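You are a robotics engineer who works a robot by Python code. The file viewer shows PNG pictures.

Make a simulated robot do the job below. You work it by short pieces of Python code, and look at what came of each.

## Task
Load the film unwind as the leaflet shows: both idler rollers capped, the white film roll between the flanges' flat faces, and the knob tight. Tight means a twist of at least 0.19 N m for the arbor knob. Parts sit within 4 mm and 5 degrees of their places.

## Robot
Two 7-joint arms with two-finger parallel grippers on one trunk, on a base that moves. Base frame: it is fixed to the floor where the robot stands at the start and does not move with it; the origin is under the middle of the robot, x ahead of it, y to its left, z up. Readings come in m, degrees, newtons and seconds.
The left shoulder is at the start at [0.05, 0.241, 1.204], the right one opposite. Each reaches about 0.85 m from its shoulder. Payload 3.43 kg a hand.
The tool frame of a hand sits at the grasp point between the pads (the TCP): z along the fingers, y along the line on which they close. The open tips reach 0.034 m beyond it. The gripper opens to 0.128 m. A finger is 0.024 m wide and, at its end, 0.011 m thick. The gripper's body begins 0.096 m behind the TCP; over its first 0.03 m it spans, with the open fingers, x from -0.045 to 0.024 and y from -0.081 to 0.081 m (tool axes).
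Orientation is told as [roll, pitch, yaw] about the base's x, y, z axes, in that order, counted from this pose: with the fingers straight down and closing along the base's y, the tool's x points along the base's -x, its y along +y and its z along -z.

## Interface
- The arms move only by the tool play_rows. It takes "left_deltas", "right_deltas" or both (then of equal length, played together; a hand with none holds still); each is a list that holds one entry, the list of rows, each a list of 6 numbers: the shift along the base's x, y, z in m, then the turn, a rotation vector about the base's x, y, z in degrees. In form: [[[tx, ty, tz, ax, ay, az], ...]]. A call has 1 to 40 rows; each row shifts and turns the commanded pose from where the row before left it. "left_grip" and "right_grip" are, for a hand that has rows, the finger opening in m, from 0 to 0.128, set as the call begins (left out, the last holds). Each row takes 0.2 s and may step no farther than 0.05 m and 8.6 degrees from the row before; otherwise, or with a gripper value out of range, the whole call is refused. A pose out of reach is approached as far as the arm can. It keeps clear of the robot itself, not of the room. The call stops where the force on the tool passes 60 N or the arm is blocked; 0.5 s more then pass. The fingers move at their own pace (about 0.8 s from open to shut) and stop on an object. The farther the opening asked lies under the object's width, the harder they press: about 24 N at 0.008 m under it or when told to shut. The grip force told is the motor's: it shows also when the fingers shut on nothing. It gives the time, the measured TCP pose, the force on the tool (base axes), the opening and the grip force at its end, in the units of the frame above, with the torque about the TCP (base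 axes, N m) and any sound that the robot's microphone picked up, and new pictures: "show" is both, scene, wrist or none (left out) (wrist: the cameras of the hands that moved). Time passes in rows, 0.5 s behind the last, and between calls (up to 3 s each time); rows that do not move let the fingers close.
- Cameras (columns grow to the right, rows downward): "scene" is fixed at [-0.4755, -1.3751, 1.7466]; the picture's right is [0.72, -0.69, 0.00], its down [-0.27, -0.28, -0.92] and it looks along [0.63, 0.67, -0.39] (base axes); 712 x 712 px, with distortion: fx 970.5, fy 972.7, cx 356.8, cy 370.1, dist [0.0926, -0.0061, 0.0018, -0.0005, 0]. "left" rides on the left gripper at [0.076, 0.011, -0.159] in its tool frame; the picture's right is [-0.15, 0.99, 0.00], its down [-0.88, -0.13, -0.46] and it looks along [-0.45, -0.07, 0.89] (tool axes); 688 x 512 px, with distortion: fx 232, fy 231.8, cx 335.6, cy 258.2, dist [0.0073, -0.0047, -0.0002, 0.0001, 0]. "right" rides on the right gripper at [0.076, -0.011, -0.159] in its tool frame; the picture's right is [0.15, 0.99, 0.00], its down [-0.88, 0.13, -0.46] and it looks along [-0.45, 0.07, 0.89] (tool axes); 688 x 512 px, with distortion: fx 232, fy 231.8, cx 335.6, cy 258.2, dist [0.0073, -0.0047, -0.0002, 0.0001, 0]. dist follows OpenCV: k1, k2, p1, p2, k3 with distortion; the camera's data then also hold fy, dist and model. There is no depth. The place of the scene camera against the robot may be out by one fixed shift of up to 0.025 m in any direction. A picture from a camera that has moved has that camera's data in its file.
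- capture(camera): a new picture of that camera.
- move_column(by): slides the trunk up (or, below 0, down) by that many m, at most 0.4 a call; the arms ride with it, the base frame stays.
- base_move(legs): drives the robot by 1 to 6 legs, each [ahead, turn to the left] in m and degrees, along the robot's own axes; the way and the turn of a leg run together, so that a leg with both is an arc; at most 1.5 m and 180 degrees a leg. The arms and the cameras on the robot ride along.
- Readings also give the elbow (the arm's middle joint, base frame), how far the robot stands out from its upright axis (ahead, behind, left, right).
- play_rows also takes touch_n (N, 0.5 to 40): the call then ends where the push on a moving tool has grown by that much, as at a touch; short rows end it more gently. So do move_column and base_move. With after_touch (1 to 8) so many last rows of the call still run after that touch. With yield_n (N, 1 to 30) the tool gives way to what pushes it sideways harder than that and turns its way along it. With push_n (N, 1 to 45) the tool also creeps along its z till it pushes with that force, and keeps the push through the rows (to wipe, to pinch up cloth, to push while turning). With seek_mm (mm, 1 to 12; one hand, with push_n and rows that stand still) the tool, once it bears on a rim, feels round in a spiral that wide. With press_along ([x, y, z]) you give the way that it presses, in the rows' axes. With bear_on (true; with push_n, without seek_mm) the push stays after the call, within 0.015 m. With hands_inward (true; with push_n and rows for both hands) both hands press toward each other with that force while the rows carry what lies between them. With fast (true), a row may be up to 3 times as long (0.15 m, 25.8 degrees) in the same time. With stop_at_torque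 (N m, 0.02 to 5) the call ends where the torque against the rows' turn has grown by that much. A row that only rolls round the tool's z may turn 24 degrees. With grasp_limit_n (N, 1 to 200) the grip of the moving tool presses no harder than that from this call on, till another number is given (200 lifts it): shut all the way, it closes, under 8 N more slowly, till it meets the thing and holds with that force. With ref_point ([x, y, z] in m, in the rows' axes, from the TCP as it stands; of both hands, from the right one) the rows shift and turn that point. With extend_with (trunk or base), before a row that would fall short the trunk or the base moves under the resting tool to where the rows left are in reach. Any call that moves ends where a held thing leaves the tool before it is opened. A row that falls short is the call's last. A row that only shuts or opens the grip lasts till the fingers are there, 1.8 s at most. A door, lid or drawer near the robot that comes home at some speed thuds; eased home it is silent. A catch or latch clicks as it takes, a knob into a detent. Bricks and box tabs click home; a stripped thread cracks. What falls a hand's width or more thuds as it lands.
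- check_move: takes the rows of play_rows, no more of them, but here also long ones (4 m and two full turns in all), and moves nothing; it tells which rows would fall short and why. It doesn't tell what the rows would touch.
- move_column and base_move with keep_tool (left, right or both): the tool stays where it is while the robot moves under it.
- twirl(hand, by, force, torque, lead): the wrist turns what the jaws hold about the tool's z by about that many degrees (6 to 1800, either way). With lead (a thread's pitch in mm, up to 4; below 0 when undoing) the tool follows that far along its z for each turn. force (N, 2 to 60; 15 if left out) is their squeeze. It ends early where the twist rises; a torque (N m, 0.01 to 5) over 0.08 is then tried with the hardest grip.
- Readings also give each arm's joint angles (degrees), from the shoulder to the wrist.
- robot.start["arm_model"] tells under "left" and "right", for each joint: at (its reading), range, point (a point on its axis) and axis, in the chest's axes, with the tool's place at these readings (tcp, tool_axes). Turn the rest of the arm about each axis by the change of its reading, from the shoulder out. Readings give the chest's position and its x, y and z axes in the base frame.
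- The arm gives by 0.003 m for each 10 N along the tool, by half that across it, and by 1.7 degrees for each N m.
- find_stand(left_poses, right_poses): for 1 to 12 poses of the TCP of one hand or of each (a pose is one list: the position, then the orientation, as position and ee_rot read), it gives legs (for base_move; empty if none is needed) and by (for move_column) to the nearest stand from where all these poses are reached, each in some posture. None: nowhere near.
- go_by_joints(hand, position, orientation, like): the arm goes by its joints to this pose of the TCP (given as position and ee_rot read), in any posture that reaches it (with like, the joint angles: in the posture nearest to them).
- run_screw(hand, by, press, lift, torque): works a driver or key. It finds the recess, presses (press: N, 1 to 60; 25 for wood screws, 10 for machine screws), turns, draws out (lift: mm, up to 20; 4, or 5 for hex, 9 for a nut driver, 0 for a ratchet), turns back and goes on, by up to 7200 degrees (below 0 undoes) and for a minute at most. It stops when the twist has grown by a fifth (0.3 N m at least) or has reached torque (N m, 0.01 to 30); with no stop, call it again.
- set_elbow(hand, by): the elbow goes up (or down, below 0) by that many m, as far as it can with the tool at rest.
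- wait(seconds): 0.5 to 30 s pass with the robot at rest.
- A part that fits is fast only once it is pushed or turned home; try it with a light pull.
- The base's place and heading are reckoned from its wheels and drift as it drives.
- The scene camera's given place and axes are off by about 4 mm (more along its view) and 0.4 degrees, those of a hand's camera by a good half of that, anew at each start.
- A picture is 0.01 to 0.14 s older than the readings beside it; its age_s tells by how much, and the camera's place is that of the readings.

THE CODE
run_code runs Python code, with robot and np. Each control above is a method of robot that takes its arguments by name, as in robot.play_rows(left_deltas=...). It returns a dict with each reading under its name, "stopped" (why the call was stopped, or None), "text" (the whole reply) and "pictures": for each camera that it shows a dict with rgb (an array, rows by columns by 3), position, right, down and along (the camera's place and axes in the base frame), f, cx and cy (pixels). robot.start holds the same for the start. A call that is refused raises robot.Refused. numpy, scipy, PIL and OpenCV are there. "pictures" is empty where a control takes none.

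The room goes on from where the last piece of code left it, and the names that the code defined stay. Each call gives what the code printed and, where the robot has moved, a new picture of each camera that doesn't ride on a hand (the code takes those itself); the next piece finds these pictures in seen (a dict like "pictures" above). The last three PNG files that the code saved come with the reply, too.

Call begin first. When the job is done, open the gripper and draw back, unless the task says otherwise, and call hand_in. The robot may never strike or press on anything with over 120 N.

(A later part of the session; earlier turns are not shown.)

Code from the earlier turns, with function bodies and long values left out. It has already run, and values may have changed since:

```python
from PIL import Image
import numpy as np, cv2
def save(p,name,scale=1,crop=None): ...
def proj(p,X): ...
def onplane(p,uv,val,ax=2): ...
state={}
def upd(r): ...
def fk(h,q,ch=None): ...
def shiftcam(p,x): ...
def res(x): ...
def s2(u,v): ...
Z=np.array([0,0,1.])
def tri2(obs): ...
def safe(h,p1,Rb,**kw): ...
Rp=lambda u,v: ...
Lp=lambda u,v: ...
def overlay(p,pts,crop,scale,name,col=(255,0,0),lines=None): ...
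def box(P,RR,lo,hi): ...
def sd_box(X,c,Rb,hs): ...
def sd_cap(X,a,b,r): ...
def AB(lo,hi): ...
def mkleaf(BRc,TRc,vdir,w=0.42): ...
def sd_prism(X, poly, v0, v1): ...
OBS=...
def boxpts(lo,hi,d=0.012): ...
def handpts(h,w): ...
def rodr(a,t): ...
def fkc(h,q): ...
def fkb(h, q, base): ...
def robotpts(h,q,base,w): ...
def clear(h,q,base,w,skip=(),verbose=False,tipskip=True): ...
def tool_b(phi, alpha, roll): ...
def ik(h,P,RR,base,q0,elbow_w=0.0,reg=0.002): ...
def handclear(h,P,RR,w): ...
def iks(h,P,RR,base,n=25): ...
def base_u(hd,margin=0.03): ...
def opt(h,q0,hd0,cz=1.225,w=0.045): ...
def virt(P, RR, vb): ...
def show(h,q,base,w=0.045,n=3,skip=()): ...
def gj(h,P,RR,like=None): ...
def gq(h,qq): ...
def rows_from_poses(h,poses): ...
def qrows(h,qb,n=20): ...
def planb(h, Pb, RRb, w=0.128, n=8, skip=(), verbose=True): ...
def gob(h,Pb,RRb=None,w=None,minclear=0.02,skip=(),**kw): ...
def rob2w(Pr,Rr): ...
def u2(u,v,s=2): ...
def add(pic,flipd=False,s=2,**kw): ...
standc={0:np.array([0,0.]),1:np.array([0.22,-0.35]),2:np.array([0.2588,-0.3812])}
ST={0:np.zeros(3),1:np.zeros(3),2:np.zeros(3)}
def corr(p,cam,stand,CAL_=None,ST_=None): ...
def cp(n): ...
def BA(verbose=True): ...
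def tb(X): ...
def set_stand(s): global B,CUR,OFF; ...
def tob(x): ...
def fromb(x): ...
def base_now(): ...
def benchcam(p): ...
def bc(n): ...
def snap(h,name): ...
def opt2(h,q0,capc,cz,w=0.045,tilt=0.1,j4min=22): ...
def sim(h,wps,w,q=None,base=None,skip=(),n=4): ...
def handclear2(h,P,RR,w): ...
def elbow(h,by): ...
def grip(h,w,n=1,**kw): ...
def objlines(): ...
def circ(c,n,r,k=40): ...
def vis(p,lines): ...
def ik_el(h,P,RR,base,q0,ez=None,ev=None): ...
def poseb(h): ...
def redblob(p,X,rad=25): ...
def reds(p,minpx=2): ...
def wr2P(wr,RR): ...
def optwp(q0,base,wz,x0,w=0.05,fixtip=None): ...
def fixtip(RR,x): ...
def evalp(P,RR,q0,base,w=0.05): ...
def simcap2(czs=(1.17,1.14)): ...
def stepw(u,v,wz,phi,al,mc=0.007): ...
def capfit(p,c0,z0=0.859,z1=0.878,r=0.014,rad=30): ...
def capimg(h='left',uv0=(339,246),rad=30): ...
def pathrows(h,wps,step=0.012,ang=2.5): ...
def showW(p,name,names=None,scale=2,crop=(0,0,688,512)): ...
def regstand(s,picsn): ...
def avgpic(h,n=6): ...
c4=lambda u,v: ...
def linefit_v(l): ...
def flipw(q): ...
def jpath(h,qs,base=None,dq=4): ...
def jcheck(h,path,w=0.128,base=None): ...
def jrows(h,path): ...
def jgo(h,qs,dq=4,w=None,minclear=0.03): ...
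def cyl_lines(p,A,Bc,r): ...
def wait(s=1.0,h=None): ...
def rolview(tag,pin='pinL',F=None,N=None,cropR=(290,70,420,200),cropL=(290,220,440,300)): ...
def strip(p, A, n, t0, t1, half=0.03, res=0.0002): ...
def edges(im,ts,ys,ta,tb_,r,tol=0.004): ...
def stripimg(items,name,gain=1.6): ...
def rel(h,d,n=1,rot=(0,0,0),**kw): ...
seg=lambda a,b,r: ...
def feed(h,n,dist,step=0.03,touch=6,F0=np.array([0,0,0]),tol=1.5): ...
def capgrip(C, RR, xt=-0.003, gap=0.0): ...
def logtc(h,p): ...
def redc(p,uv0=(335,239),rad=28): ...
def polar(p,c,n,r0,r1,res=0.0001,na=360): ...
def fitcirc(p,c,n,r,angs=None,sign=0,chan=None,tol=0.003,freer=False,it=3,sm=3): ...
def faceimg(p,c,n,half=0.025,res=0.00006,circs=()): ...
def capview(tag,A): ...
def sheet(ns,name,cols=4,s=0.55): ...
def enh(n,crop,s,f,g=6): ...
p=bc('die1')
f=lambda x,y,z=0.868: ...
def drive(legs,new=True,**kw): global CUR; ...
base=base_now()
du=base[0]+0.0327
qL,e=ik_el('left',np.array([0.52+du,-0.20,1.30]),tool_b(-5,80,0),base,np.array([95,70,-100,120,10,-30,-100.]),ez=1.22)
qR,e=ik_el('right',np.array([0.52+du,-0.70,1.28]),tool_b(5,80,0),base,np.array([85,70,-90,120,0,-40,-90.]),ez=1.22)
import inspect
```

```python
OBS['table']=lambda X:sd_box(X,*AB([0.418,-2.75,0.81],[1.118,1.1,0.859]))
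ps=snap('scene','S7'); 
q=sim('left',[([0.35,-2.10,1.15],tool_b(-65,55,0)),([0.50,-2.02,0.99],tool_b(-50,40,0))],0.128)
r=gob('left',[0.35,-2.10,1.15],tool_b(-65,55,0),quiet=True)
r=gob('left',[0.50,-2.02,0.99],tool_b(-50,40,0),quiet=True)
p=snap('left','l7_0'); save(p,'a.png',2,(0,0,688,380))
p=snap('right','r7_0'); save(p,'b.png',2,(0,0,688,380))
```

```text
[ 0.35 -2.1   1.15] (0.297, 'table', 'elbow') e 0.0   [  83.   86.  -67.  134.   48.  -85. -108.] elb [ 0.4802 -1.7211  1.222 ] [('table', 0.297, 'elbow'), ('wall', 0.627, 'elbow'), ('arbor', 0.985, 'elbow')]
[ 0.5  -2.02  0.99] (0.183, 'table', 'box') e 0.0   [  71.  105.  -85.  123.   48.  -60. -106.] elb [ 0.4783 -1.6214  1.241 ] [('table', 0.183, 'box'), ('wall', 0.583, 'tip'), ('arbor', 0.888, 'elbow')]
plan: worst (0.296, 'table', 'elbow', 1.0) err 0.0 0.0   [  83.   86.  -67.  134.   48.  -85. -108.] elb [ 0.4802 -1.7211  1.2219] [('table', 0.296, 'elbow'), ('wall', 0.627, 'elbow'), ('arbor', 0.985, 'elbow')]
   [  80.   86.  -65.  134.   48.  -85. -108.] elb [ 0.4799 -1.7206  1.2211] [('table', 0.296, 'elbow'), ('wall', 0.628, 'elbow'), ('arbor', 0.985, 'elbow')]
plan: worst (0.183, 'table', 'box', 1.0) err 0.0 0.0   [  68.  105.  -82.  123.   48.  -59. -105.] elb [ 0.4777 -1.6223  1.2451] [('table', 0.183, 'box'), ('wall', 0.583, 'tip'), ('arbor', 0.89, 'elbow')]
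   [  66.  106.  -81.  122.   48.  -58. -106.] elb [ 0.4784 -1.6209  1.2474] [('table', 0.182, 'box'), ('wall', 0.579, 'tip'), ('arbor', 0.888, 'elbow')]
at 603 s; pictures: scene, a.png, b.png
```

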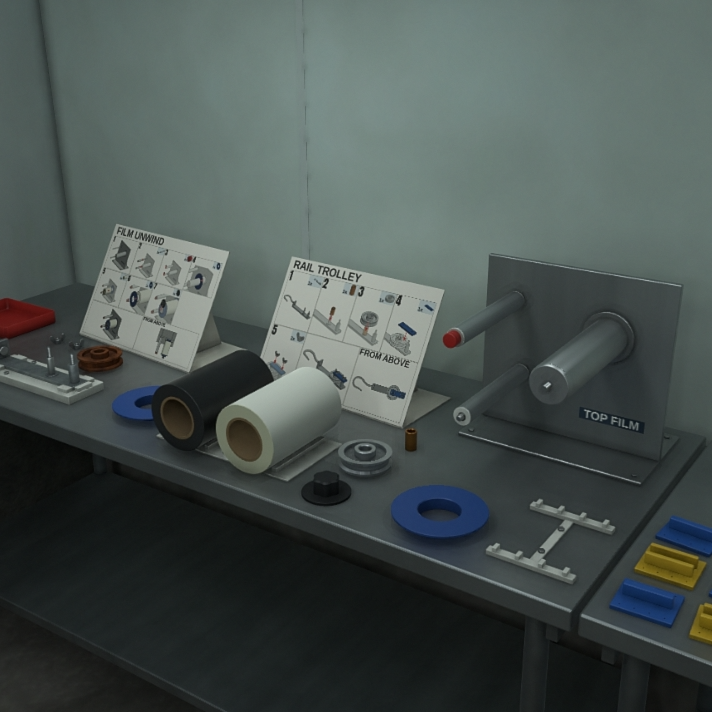

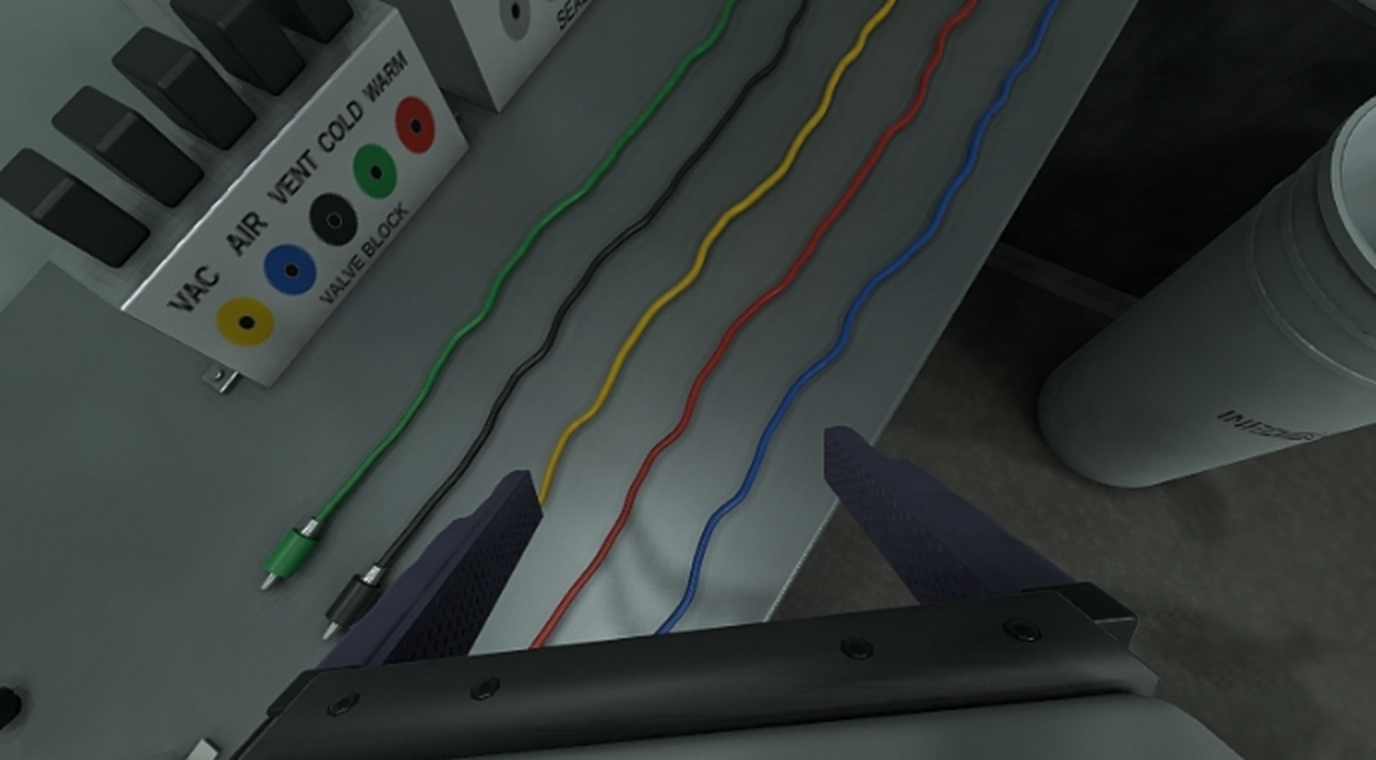

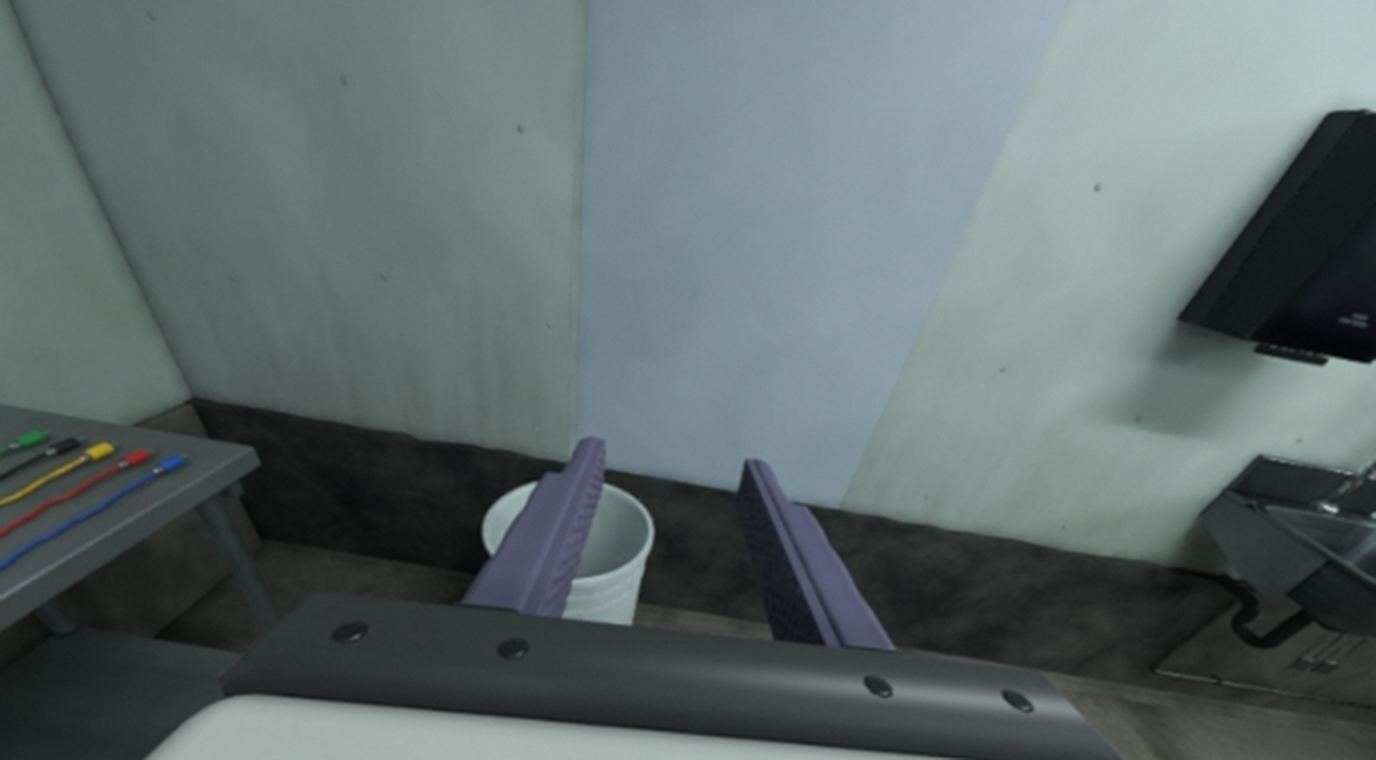

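```python
p=bc('l7_0')
for uv in [(668,632),(700,560),(745,487),(790,398),(845,330)]: print(onplane(p,u2(*uv),0.863))
print('edge',onplane(p,u2(768,620),0.86),onplane(p,u2(1000,232),0.86))
Rh=tool_b(-20,15,0)
H=onplane(p,u2(702,555),0.863)
tipoff=Rh[:,2]*0.034+Rh[:,0]*0.012
Ph=H-tipoff+[-0.012,0,0]; Ph[2]=0.862+0.034*np.cos(np.radians(15))+0.012*np.sin(np.radians(15)); print(Ph)
r=gob('left',Ph+[0,0,0.03],Rh,quiet=True,grip=0.0)
p=snap('left','l7_1'); overlay(p,[H],(100,40,600,330),3,'a.png')
```

```text
[ 0.4877 -1.9692  0.863 ]
[ 0.4953 -2.0183  0.863 ]
[ 0.4964 -2.0753  0.863 ]
[ 0.5036 -2.1456  0.863 ]
[ 0.4972 -2.2096  0.863 ]
edge [ 0.4395 -2.0097  0.86  ] [ 0.4421 -2.3347  0.86  ]
[ 0.4648 -2.0148  0.8979]
plan: worst (0.159, 'table', 'box', 1.0) err 0.0 0.0   [ 67.  89. -78. 106.  71. -80. -89.] elb [ 0.4829 -1.708   1.2107] [('table', 0.159, 'box'), ('wall', 0.625, 'elbow'), ('floor', 0.892, 'tip')]
   [ 66.  88. -77. 106.  71. -80. -88.] elb [ 0.4826 -1.7107  1.2095] [('table', 0.16, 'box'), ('wall', 0.625, 'elbow'), ('floor', 0.892, 'tip')]
at 605 s; pictures: scene, a.png
```

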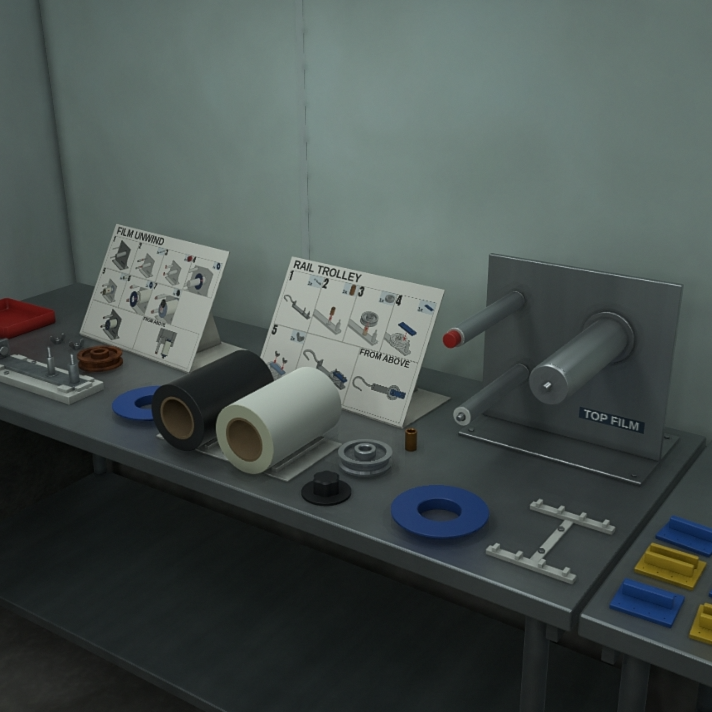

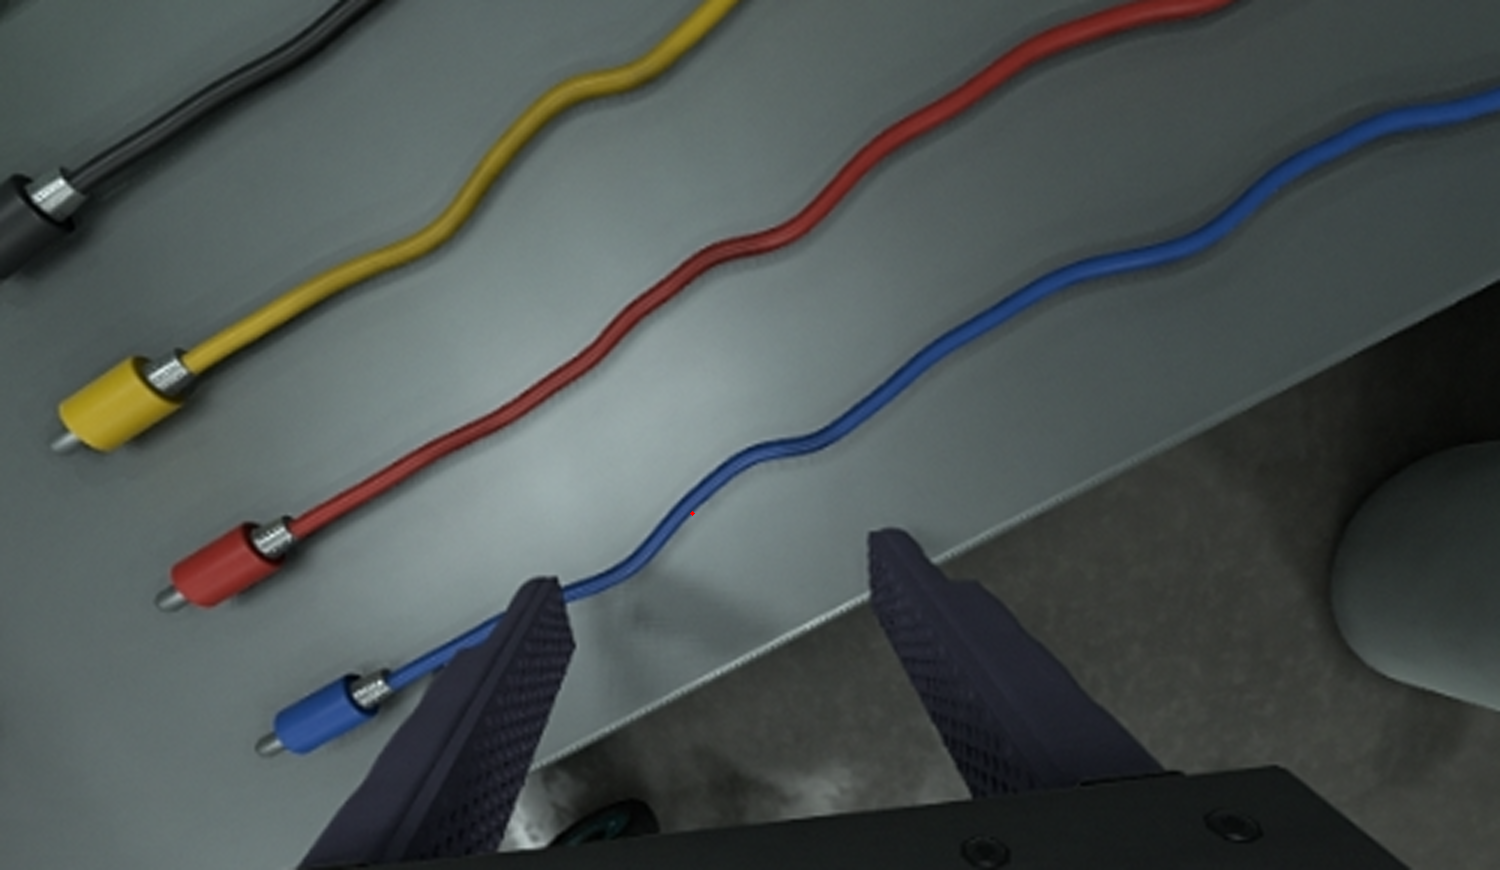

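```python
r=grip('left',0.0,quiet=True,grasp_limit_n=200); print(r['left_gripper_width'])
r=rel('left',[0,0,-0.024],6,touch_n=3)
if not r['stopped']: r=rel('left',[0,0,-0.016],16,touch_n=2)
r=rel('left',[0,0,0.0015],1)
p0=snap('left','l7_2')
r=rel('left',[0.014,0,0],14,touch_n=2)
p1=snap('left','l7_3')
def topview(p,u0,u1,v0,v1,z,res=0.0005):
    us=np.arange(u1,u0,-res); vs=np.arange(v1,v0,-res); X=np.stack(np.broadcast_arrays(us[:,None],vs[None,:],z),-1)
    uv=proj(p,X.reshape(-1,3)).reshape(len(us),len(vs),2).astype(np.float32); return cv2.remap(p['rgb'],uv[...,0],uv[...,1],cv2.INTER_CUBIC)
Image.fromarray(np.vstack([topview(p,0.44,0.60,-2.35,-1.82,0.863,0.0004) for p in(p0,p1)])).save('a.png')
```

```text
0.0002
left P [ 0.4637 -2.0171  0.9035] F [-0.8 -0.5  0.5] T [-0.01  0.   -0.04] w 0.0002  
left p [0.8544, -1.8793, 0.8963] rot [-0.4, 15.4, 171.6] F [0.1, 0.3, 0.0] T [0.02, 0.0, 0.0] w 0.0002 gf 19.4 J [62.7, 86.6, -78.7, 104.2, 68.6, -75.7, -86.6]
STOPPED stopped in row 11 (left hand): the force on the tool changed by as much as was asked; the commanded pose now lies on the row's line, as far along as the tool got
  | left joints allow a turn about the tool's z of: [80.0, -260.0] | stops so far: 1 | stopped in row 11 (left hand): the force on the tool changed by as much as was asked; the commanded pose now lies on the row's line, as far along as the tool got
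left P [ 0.4631 -2.0153  0.8963] F [0.2 0.3 0. ] T [ 0.02 -0.    0.  ] w 0.0002  stopped in row 11 (left hand): the force on the tool changed by as much as was asked; the commanded pose now lies on the row's line, as far along as the tool got
left P [ 0.4617 -2.0166  0.8961] F [0.5 0.2 0.2] T [-0.02 -0.02  0.01] w 0.0002  
left P [ 0.4767 -2.0155  0.8981] F [ 0.3  0.5 -1. ] T [-0.   -0.02 -0.02] w 0.0002
at 615 s; pictures: scene, a.png
```

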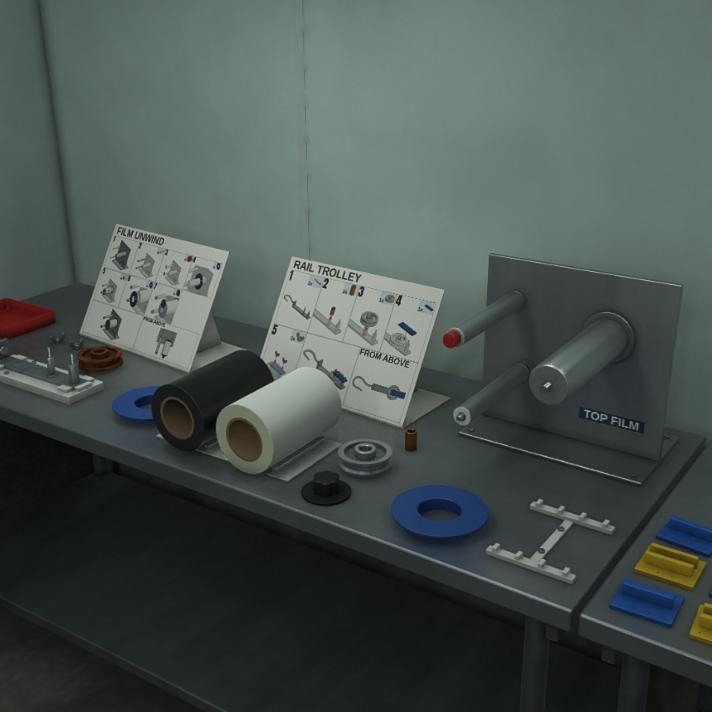

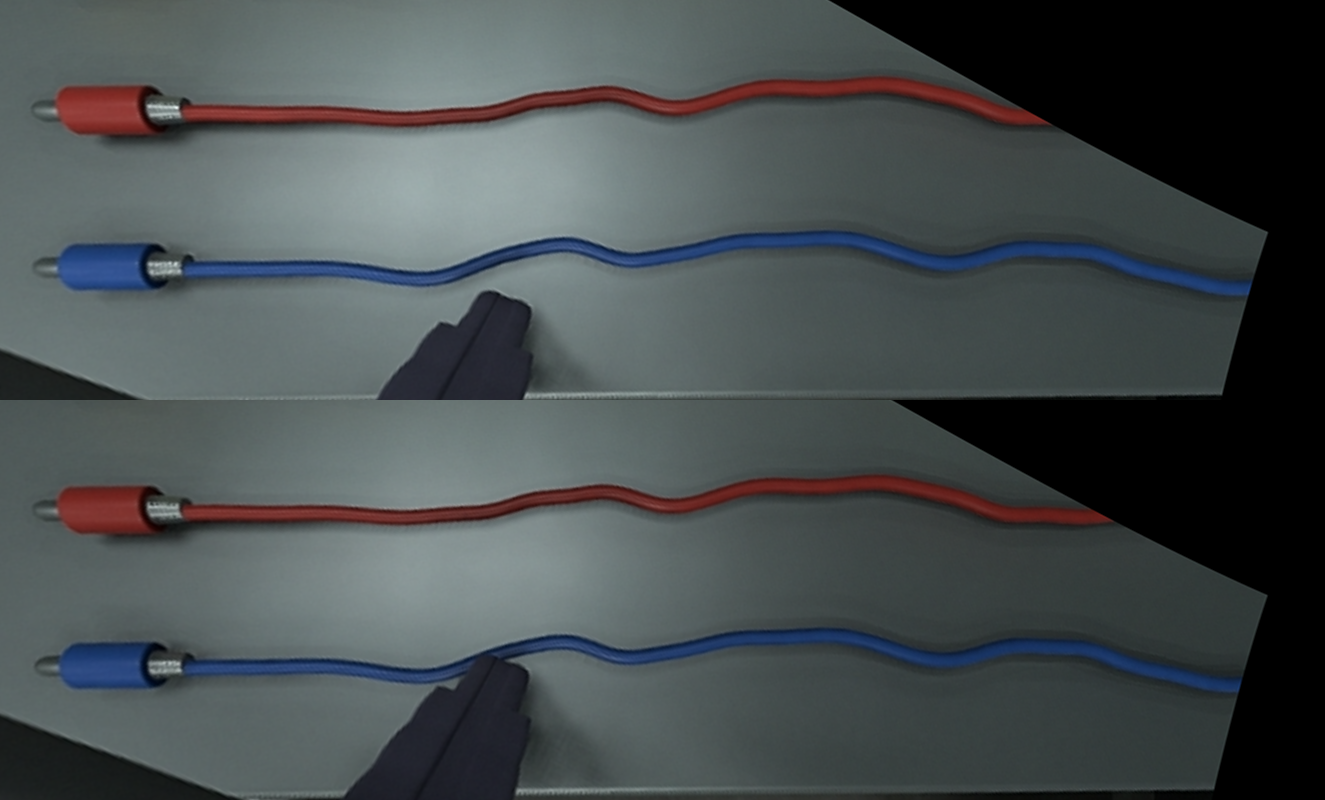

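```python
r=rel('left',[0,0,-0.001],1)
r=rel('left',[0.014,0,0],14,touch_n=2)
wait(0.5,'left')
p2=snap('left','l7_4')
Image.fromarray(np.vstack([topview(p,0.44,0.60,-2.35,-1.82,0.863,0.0004) for p in(p0,p2)])).save('a.png')
```

```text
left P [ 0.4773 -2.0161  0.8966] F [ 0.2 -0.6  0.6] T [ 0.02 -0.02  0.  ] w 0.0002  
left P [ 0.4922 -2.0152  0.8954] F [ 0.6  0.2 -0.3] T [-0.02  0.01 -0.01] w 0.0002  
left P [ 0.4919 -2.0152  0.8954] F [-0.06  0.12 -0.05] T [-0.057  0.022  0.   ] w 0.0002 gf 18.8
at 619 s; pictures: scene, a.png
```

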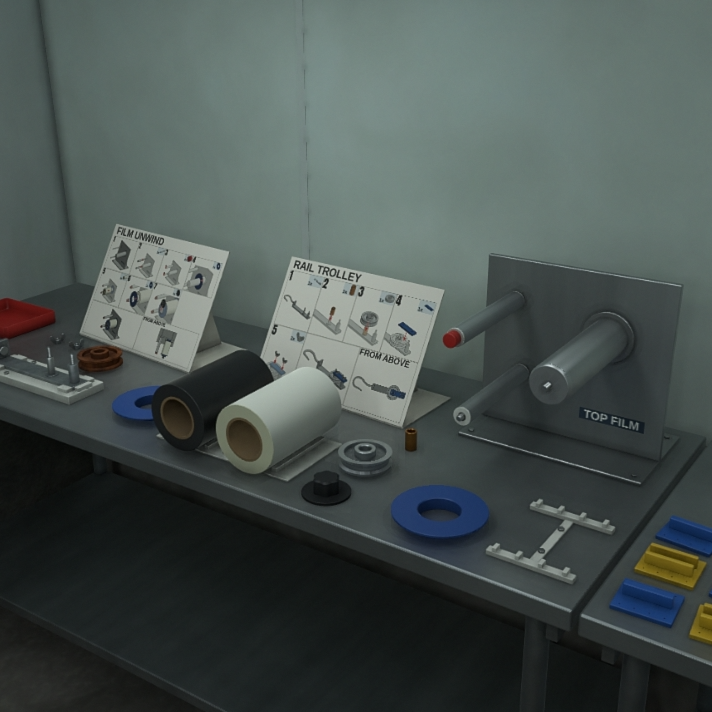

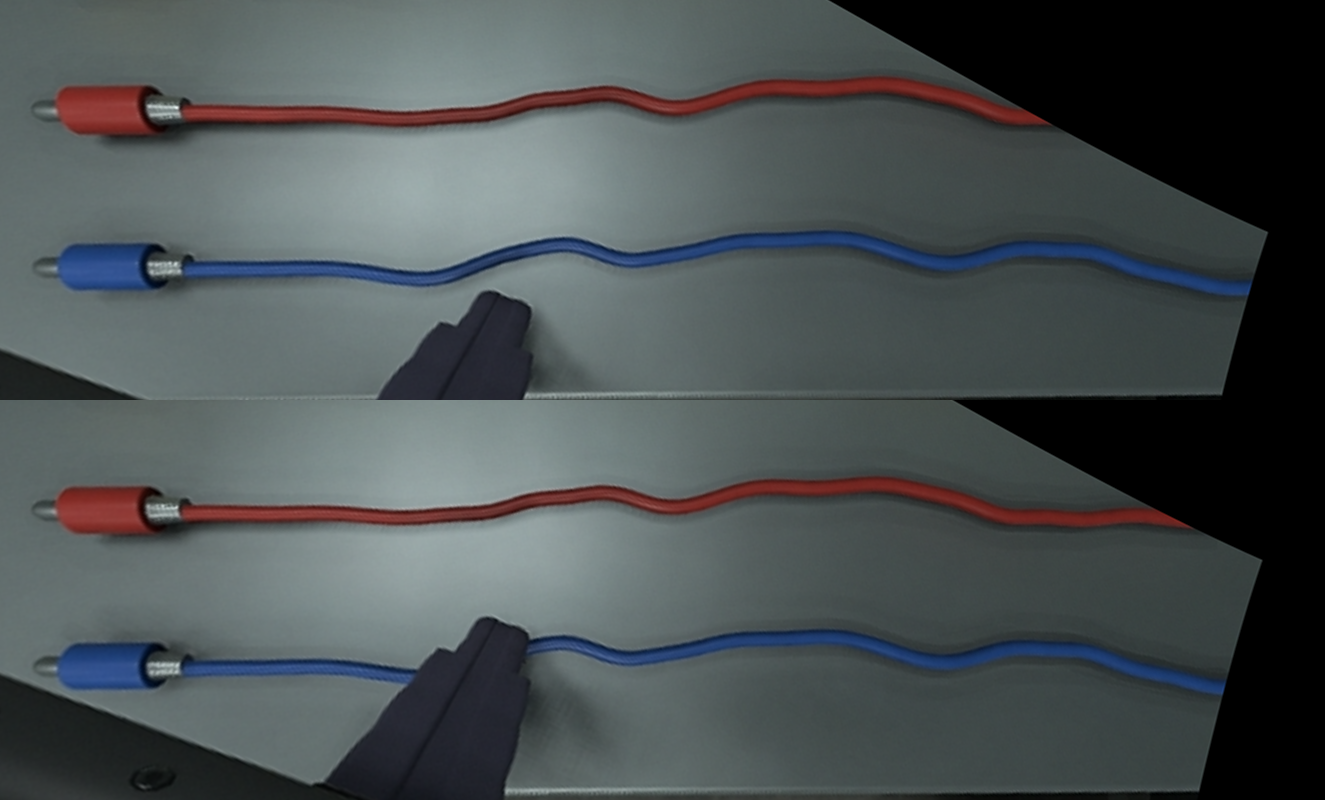

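```python
r=rel('left',[-0.02,0,0.06],5)
r=gob('left',[0.35,-2.10,1.15],tool_b(-65,55,0),quiet=True,grip=0.128)
r=jgo('left',[qL],dq=5)
r=drive([[0,7],[-1.0,0]])
r=drive([[0,-6],[-1.15,0]])
print(poseb('left')[0],poseb('right')[0])
```

```text
left P [ 0.4728 -2.0161  0.9563] F [ 1.  -0.5  0.5] T [-0.04 -0.02  0.  ] w 0.0002  
plan: worst (0.205, 'table', 'box', 0.12) err 0.0 0.0   [  78.   86.  -62.  134.   48.  -85. -108.] elb [ 0.481  -1.7231  1.2183] [('table', 0.293, 'elbow'), ('wall', 0.626, 'elbow'), ('arbor', 0.987, 'elbow')]
   [  75.   85.  -59.  134.   48.  -86. -108.] elb [ 0.4803 -1.7275  1.216 ] [('table', 0.291, 'elbow'), ('wall', 0.627, 'elbow'), ('arbor', 0.991, 'elbow')]
jplan 4 (0.287, 'table', 'elbow', array([  80.,   75.,  -58.,  132.,   43.,  -78., -114.]))
Traceback (most recent call last):
  File "code163", line 3, in <module>
    r=jgo('left',[qL],dq=5)
  File "code115", line 13, in jgo
    r=play(h,rows[:40],quiet=True); rows=rows[40:]
  File "code5", line 5, in play
    r=robot.play_rows(**a,**kw); upd(r)
Refused: row 1 steps farther than a row can; nothing moved
at 623 s; pictures: scene
```

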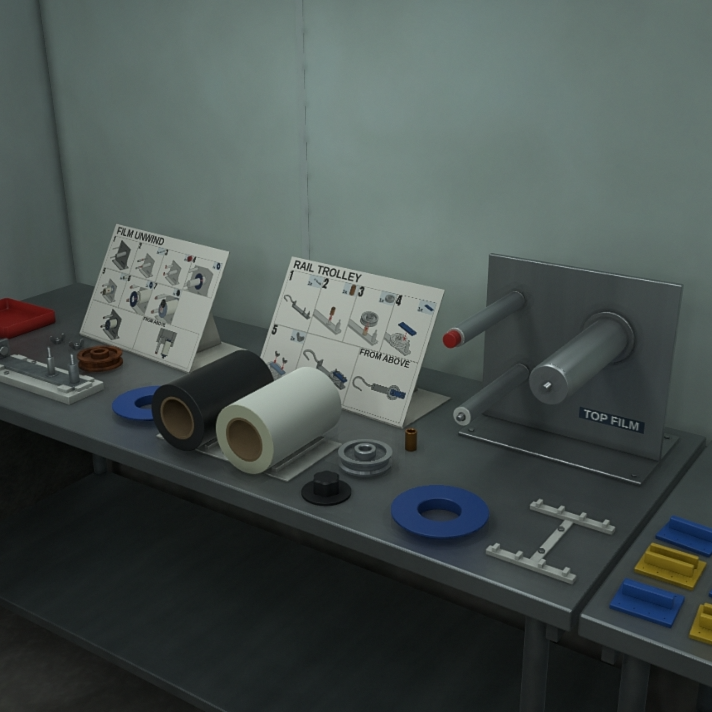

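```python
r=jgo('left',[qL],dq=2.5)
r=drive([[0,7],[-1.0,0]])
r=drive([[0,-6],[-1.15,0]])
print(poseb('left')[0],poseb('right')[0])
```

```text
jplan 8 (0.287, 'table', 'elbow', array([  80.,   75.,  -58.,  132.,   43.,  -78., -114.]))
   [  84.   66.  -57.  130.   38.  -69. -119.] elb [ 0.444  -1.8241  1.2175] [('table', 0.293, 'elbow'), ('wall', 0.661, 'elbow'), ('arbor', 1.048, 'upper')]
stand 8 [ -0.1799  -0.6389 -83.1306   1.2232] None  [0.593, 0.28, 0.585, 0.587]
stand 9 [ -0.1849   0.517  -89.4163   1.2221] None  [0.593, 0.28, 0.585, 0.587]
[ 0.0738 -0.0318  1.2963] [-0.43   -0.0392  1.2791]
at 637 s; pictures: scene
```

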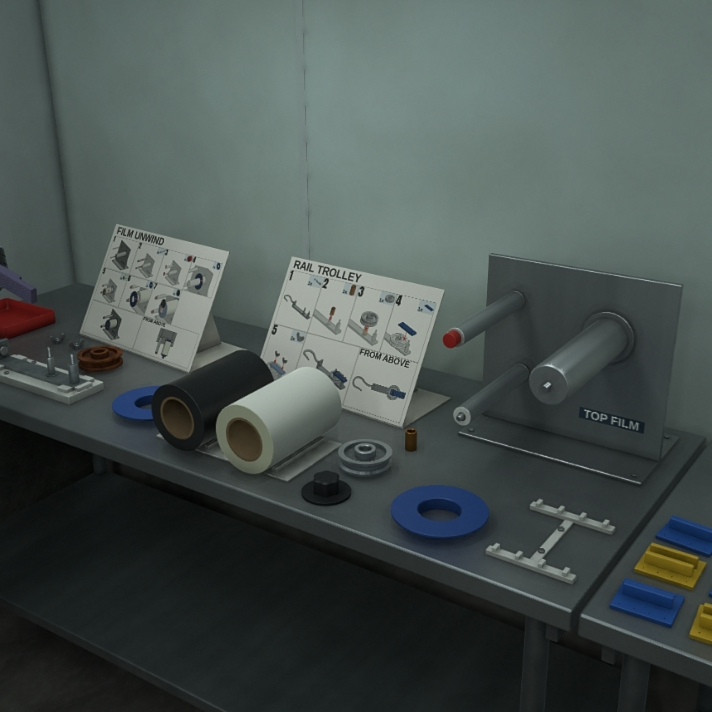

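```python
r=drive([[0,89.4],[0.2,0]])
print(poseb('left')[0],poseb('right')[0])
p=snap('left','l10_0'); showW(p,'a.png')
r=gob('right',[0.52,0.50,1.05],tool_b(10,35,0),quiet=True,grip=0.128)
p=snap('right','r10_0'); showW(p,'b.png')
```

```text
stand 10 [ 0.0093  0.5149 -0.9939  1.2218] None  [0.594, 0.28, 0.585, 0.587]
[0.5652 0.7575 1.2954] [0.5588 0.2545 1.2789]
plan: worst (0.226, 'black', 'elbow', 1.0) err 0.0 0.0   [  92.   20.  -88.  108.   58.  -84. -102.] elb [0.3508 0.1783 1.2309] [('black', 0.226, 'elbow'), ('table', 0.251, 'box'), ('white', 0.328, 'elbow')]
   [  92.   21.  -87.  109.   59.  -85. -102.] elb [0.3502 0.1765 1.2287] [('black', 0.223, 'elbow'), ('table', 0.251, 'box'), ('white', 0.325, 'elbow')]
at 646 s; pictures: scene, a.png, b.png
```

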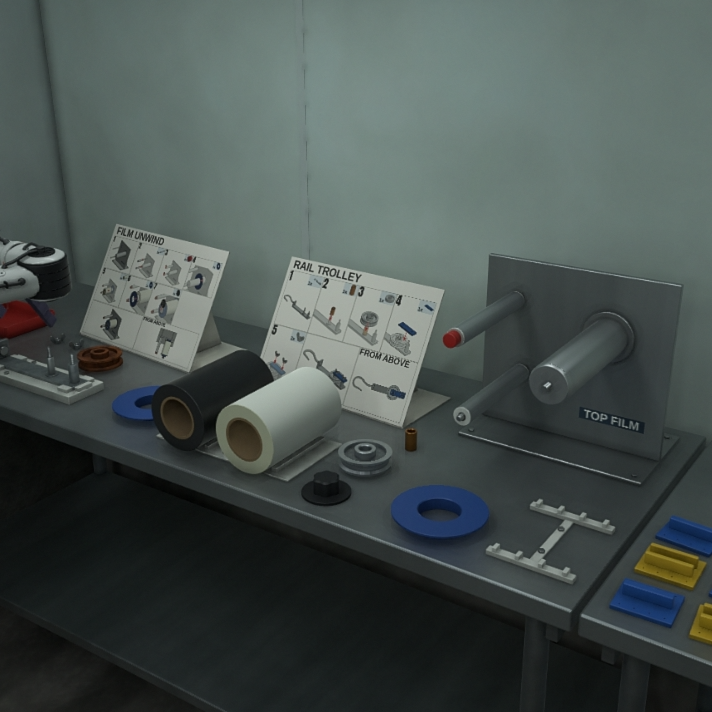

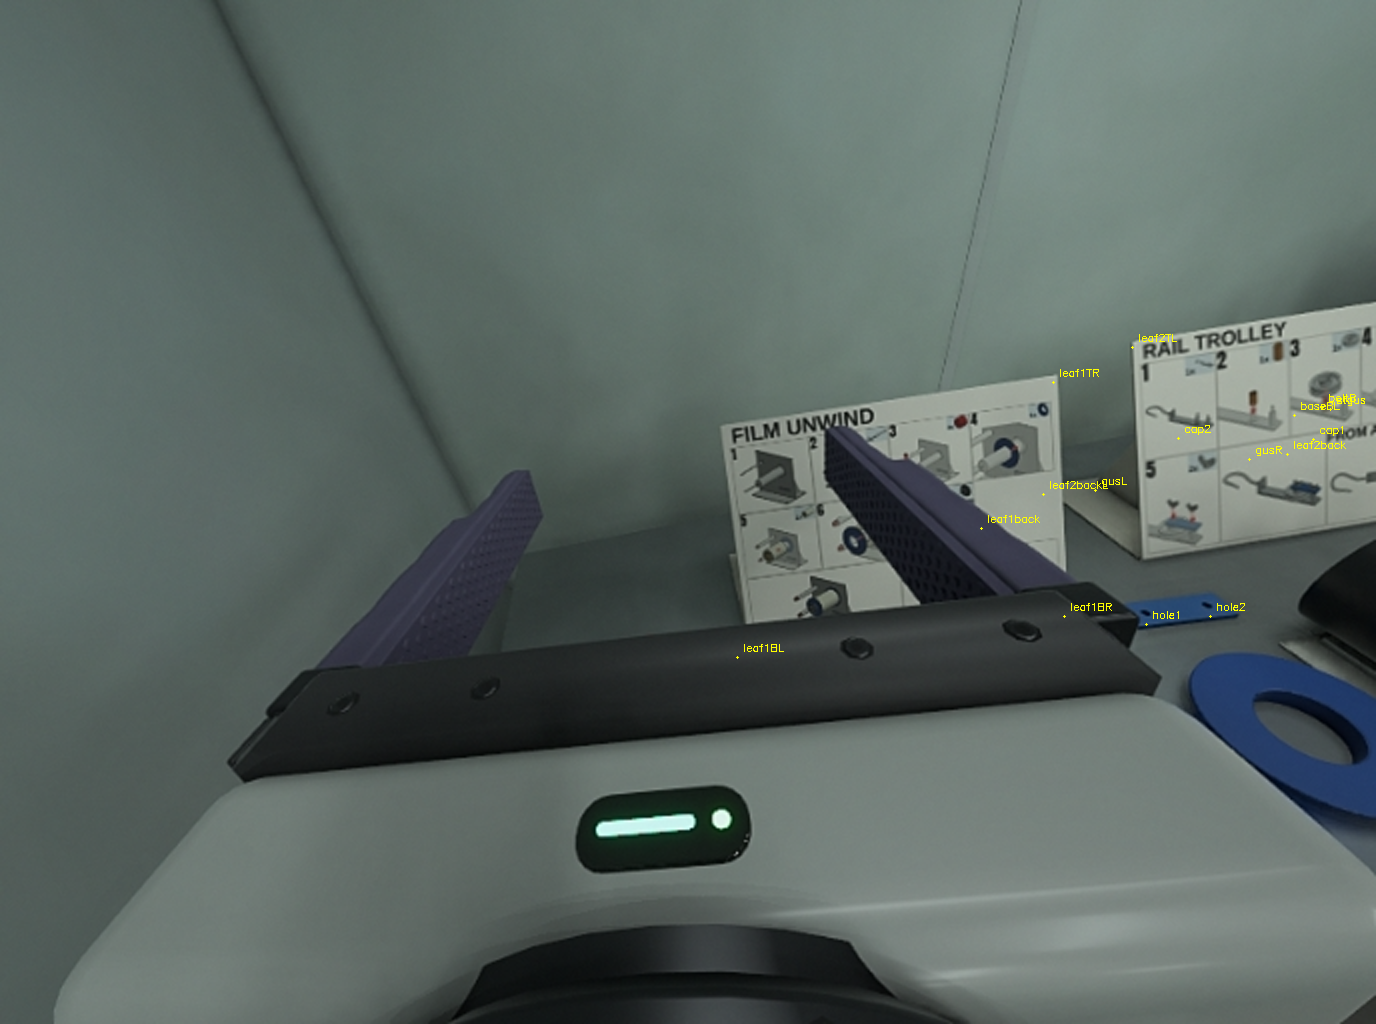

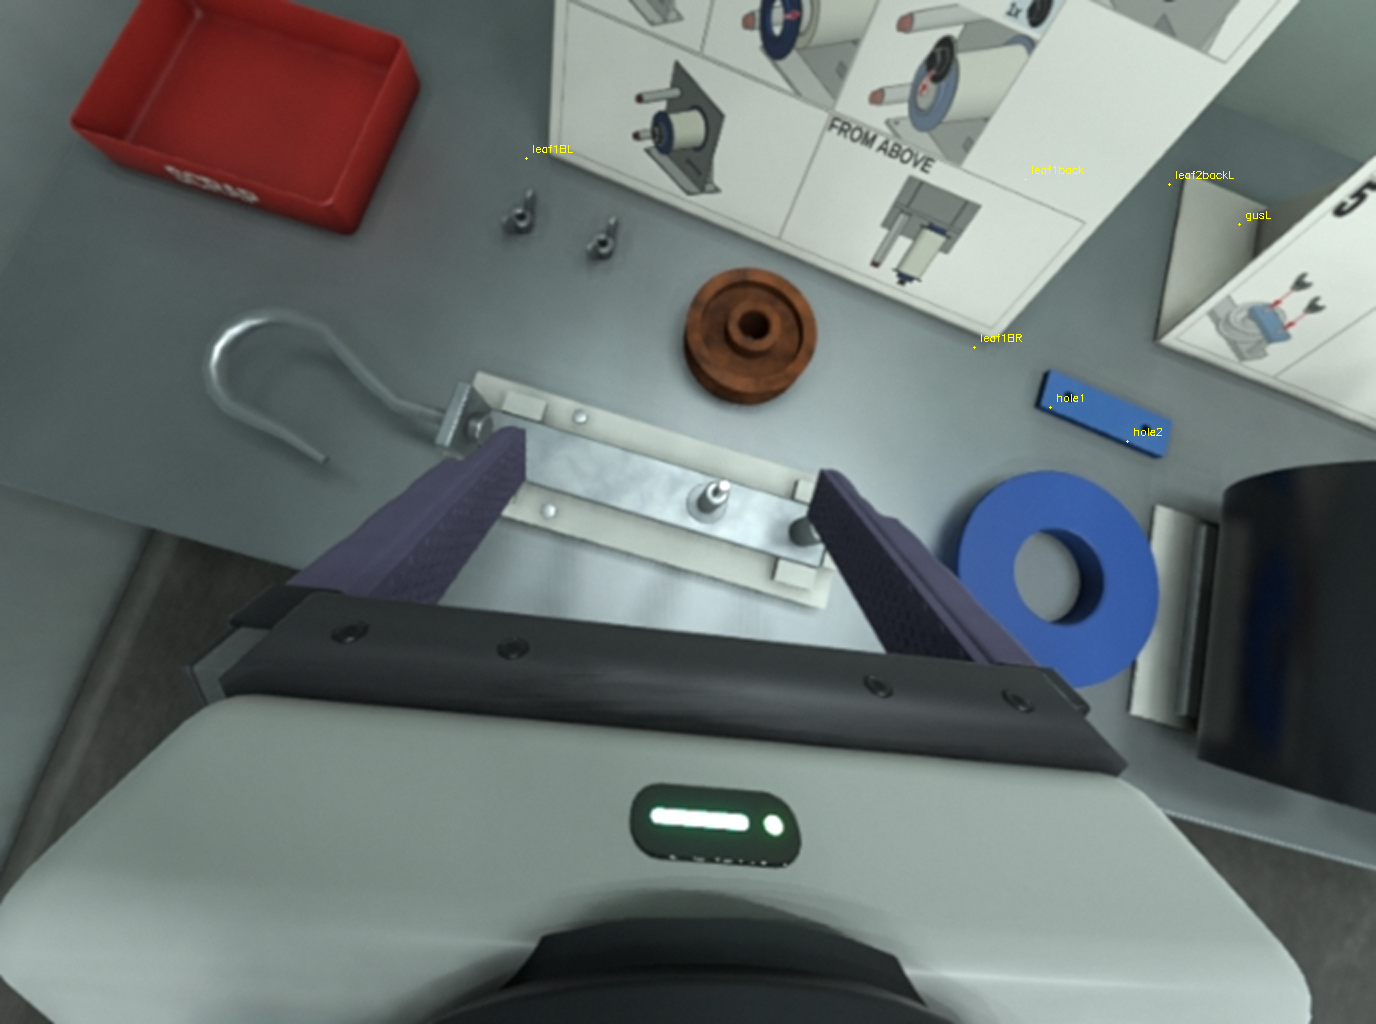

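```python
add('r10_0',leaf1BL=(549,153),leaf1BR=(991,337),hole1=(1068,395),hole2=(1145,429),leaf2backL=(1187,175))
add('l10_0',leaf1TR=(1057,376),leaf2TL=(1134,342),hole1=(1146,613),hole2=(1207,605))
regstand(10,['r10_0','l10_0'])
r=gob('right',[0.54,0.30,1.15],tool_b(5,55,0),quiet=True)
r=gob('left',[0.50,0.64,0.97],tool_b(-5,40,0),quiet=True)
p=snap('left','l10_1'); save(p,'a.png',2,(0,60,688,340))
r=gob('left',[0.465,0.64,0.92],tool_b(-15,62,0),quiet=True)
p=snap('left','l10_2'); save(p,'b.png',2,(0,30,688,310))
Image.fromarray(np.vstack([topview(bc(k),0.47,0.63,0.34,0.92,0.884,0.0004) for k in('r10_0','l10_1')])).save('c.png')
```

```text
stand 10 [-0.0164  0.0105] -0.12484302454322962 rms 0.79 (-0.005773145506632868, 0.5308926126035768, -1.1150035860523213, 1.2154)
plan: worst (0.2, 'black', 'tip', 1.0) err 0.0 0.0   [  96.   61.  -83.  125.   52.  -71. -116.] elb [0.2018 0.0247 1.2365] [('black', 0.2, 'tip'), ('table', 0.314, 'box'), ('white', 0.318, 'elbow')]
   [  95.   60.  -82.  125.   52.  -71. -116.] elb [0.204  0.0259 1.2334] [('black', 0.2, 'tip'), ('table', 0.313, 'box'), ('white', 0.315, 'elbow')]
plan: worst (0.163, 'table', 'box', 1.0) err 0.0 0.0   [  66.   39.  -77.  122.   34.  -88. -106.] elb [0.2859 0.945  1.1146] [('table', 0.163, 'box'), ('black', 0.463, 'finger'), ('leafbase', 0.529, 'tip')]
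   [  66.   39.  -77.  123.   34.  -87. -105.] elb [0.2857 0.9466 1.1165] [('table', 0.163, 'box'), ('black', 0.464, 'finger'), ('leafbase', 0.53, 'tip')]
plan: worst (0.09, 'table', 'box', 1.0) err 0.0 0.0   [ 49.  49. -90. 130. -12. -69. -95.] elb [0.2194 0.9884 1.0726] [('table', 0.09, 'box'), ('black', 0.462, 'tip'), ('leafbase', 0.545, 'tip')]
   [ 50.  49. -90. 131. -12. -69. -95.] elb [0.2196 0.9888 1.0735] [('table', 0.093, 'box'), ('black', 0.46, 'tip'), ('leafbase', 0.546, 'tip')]
at 652 s; pictures: scene, a.png, b.png, c.png
```

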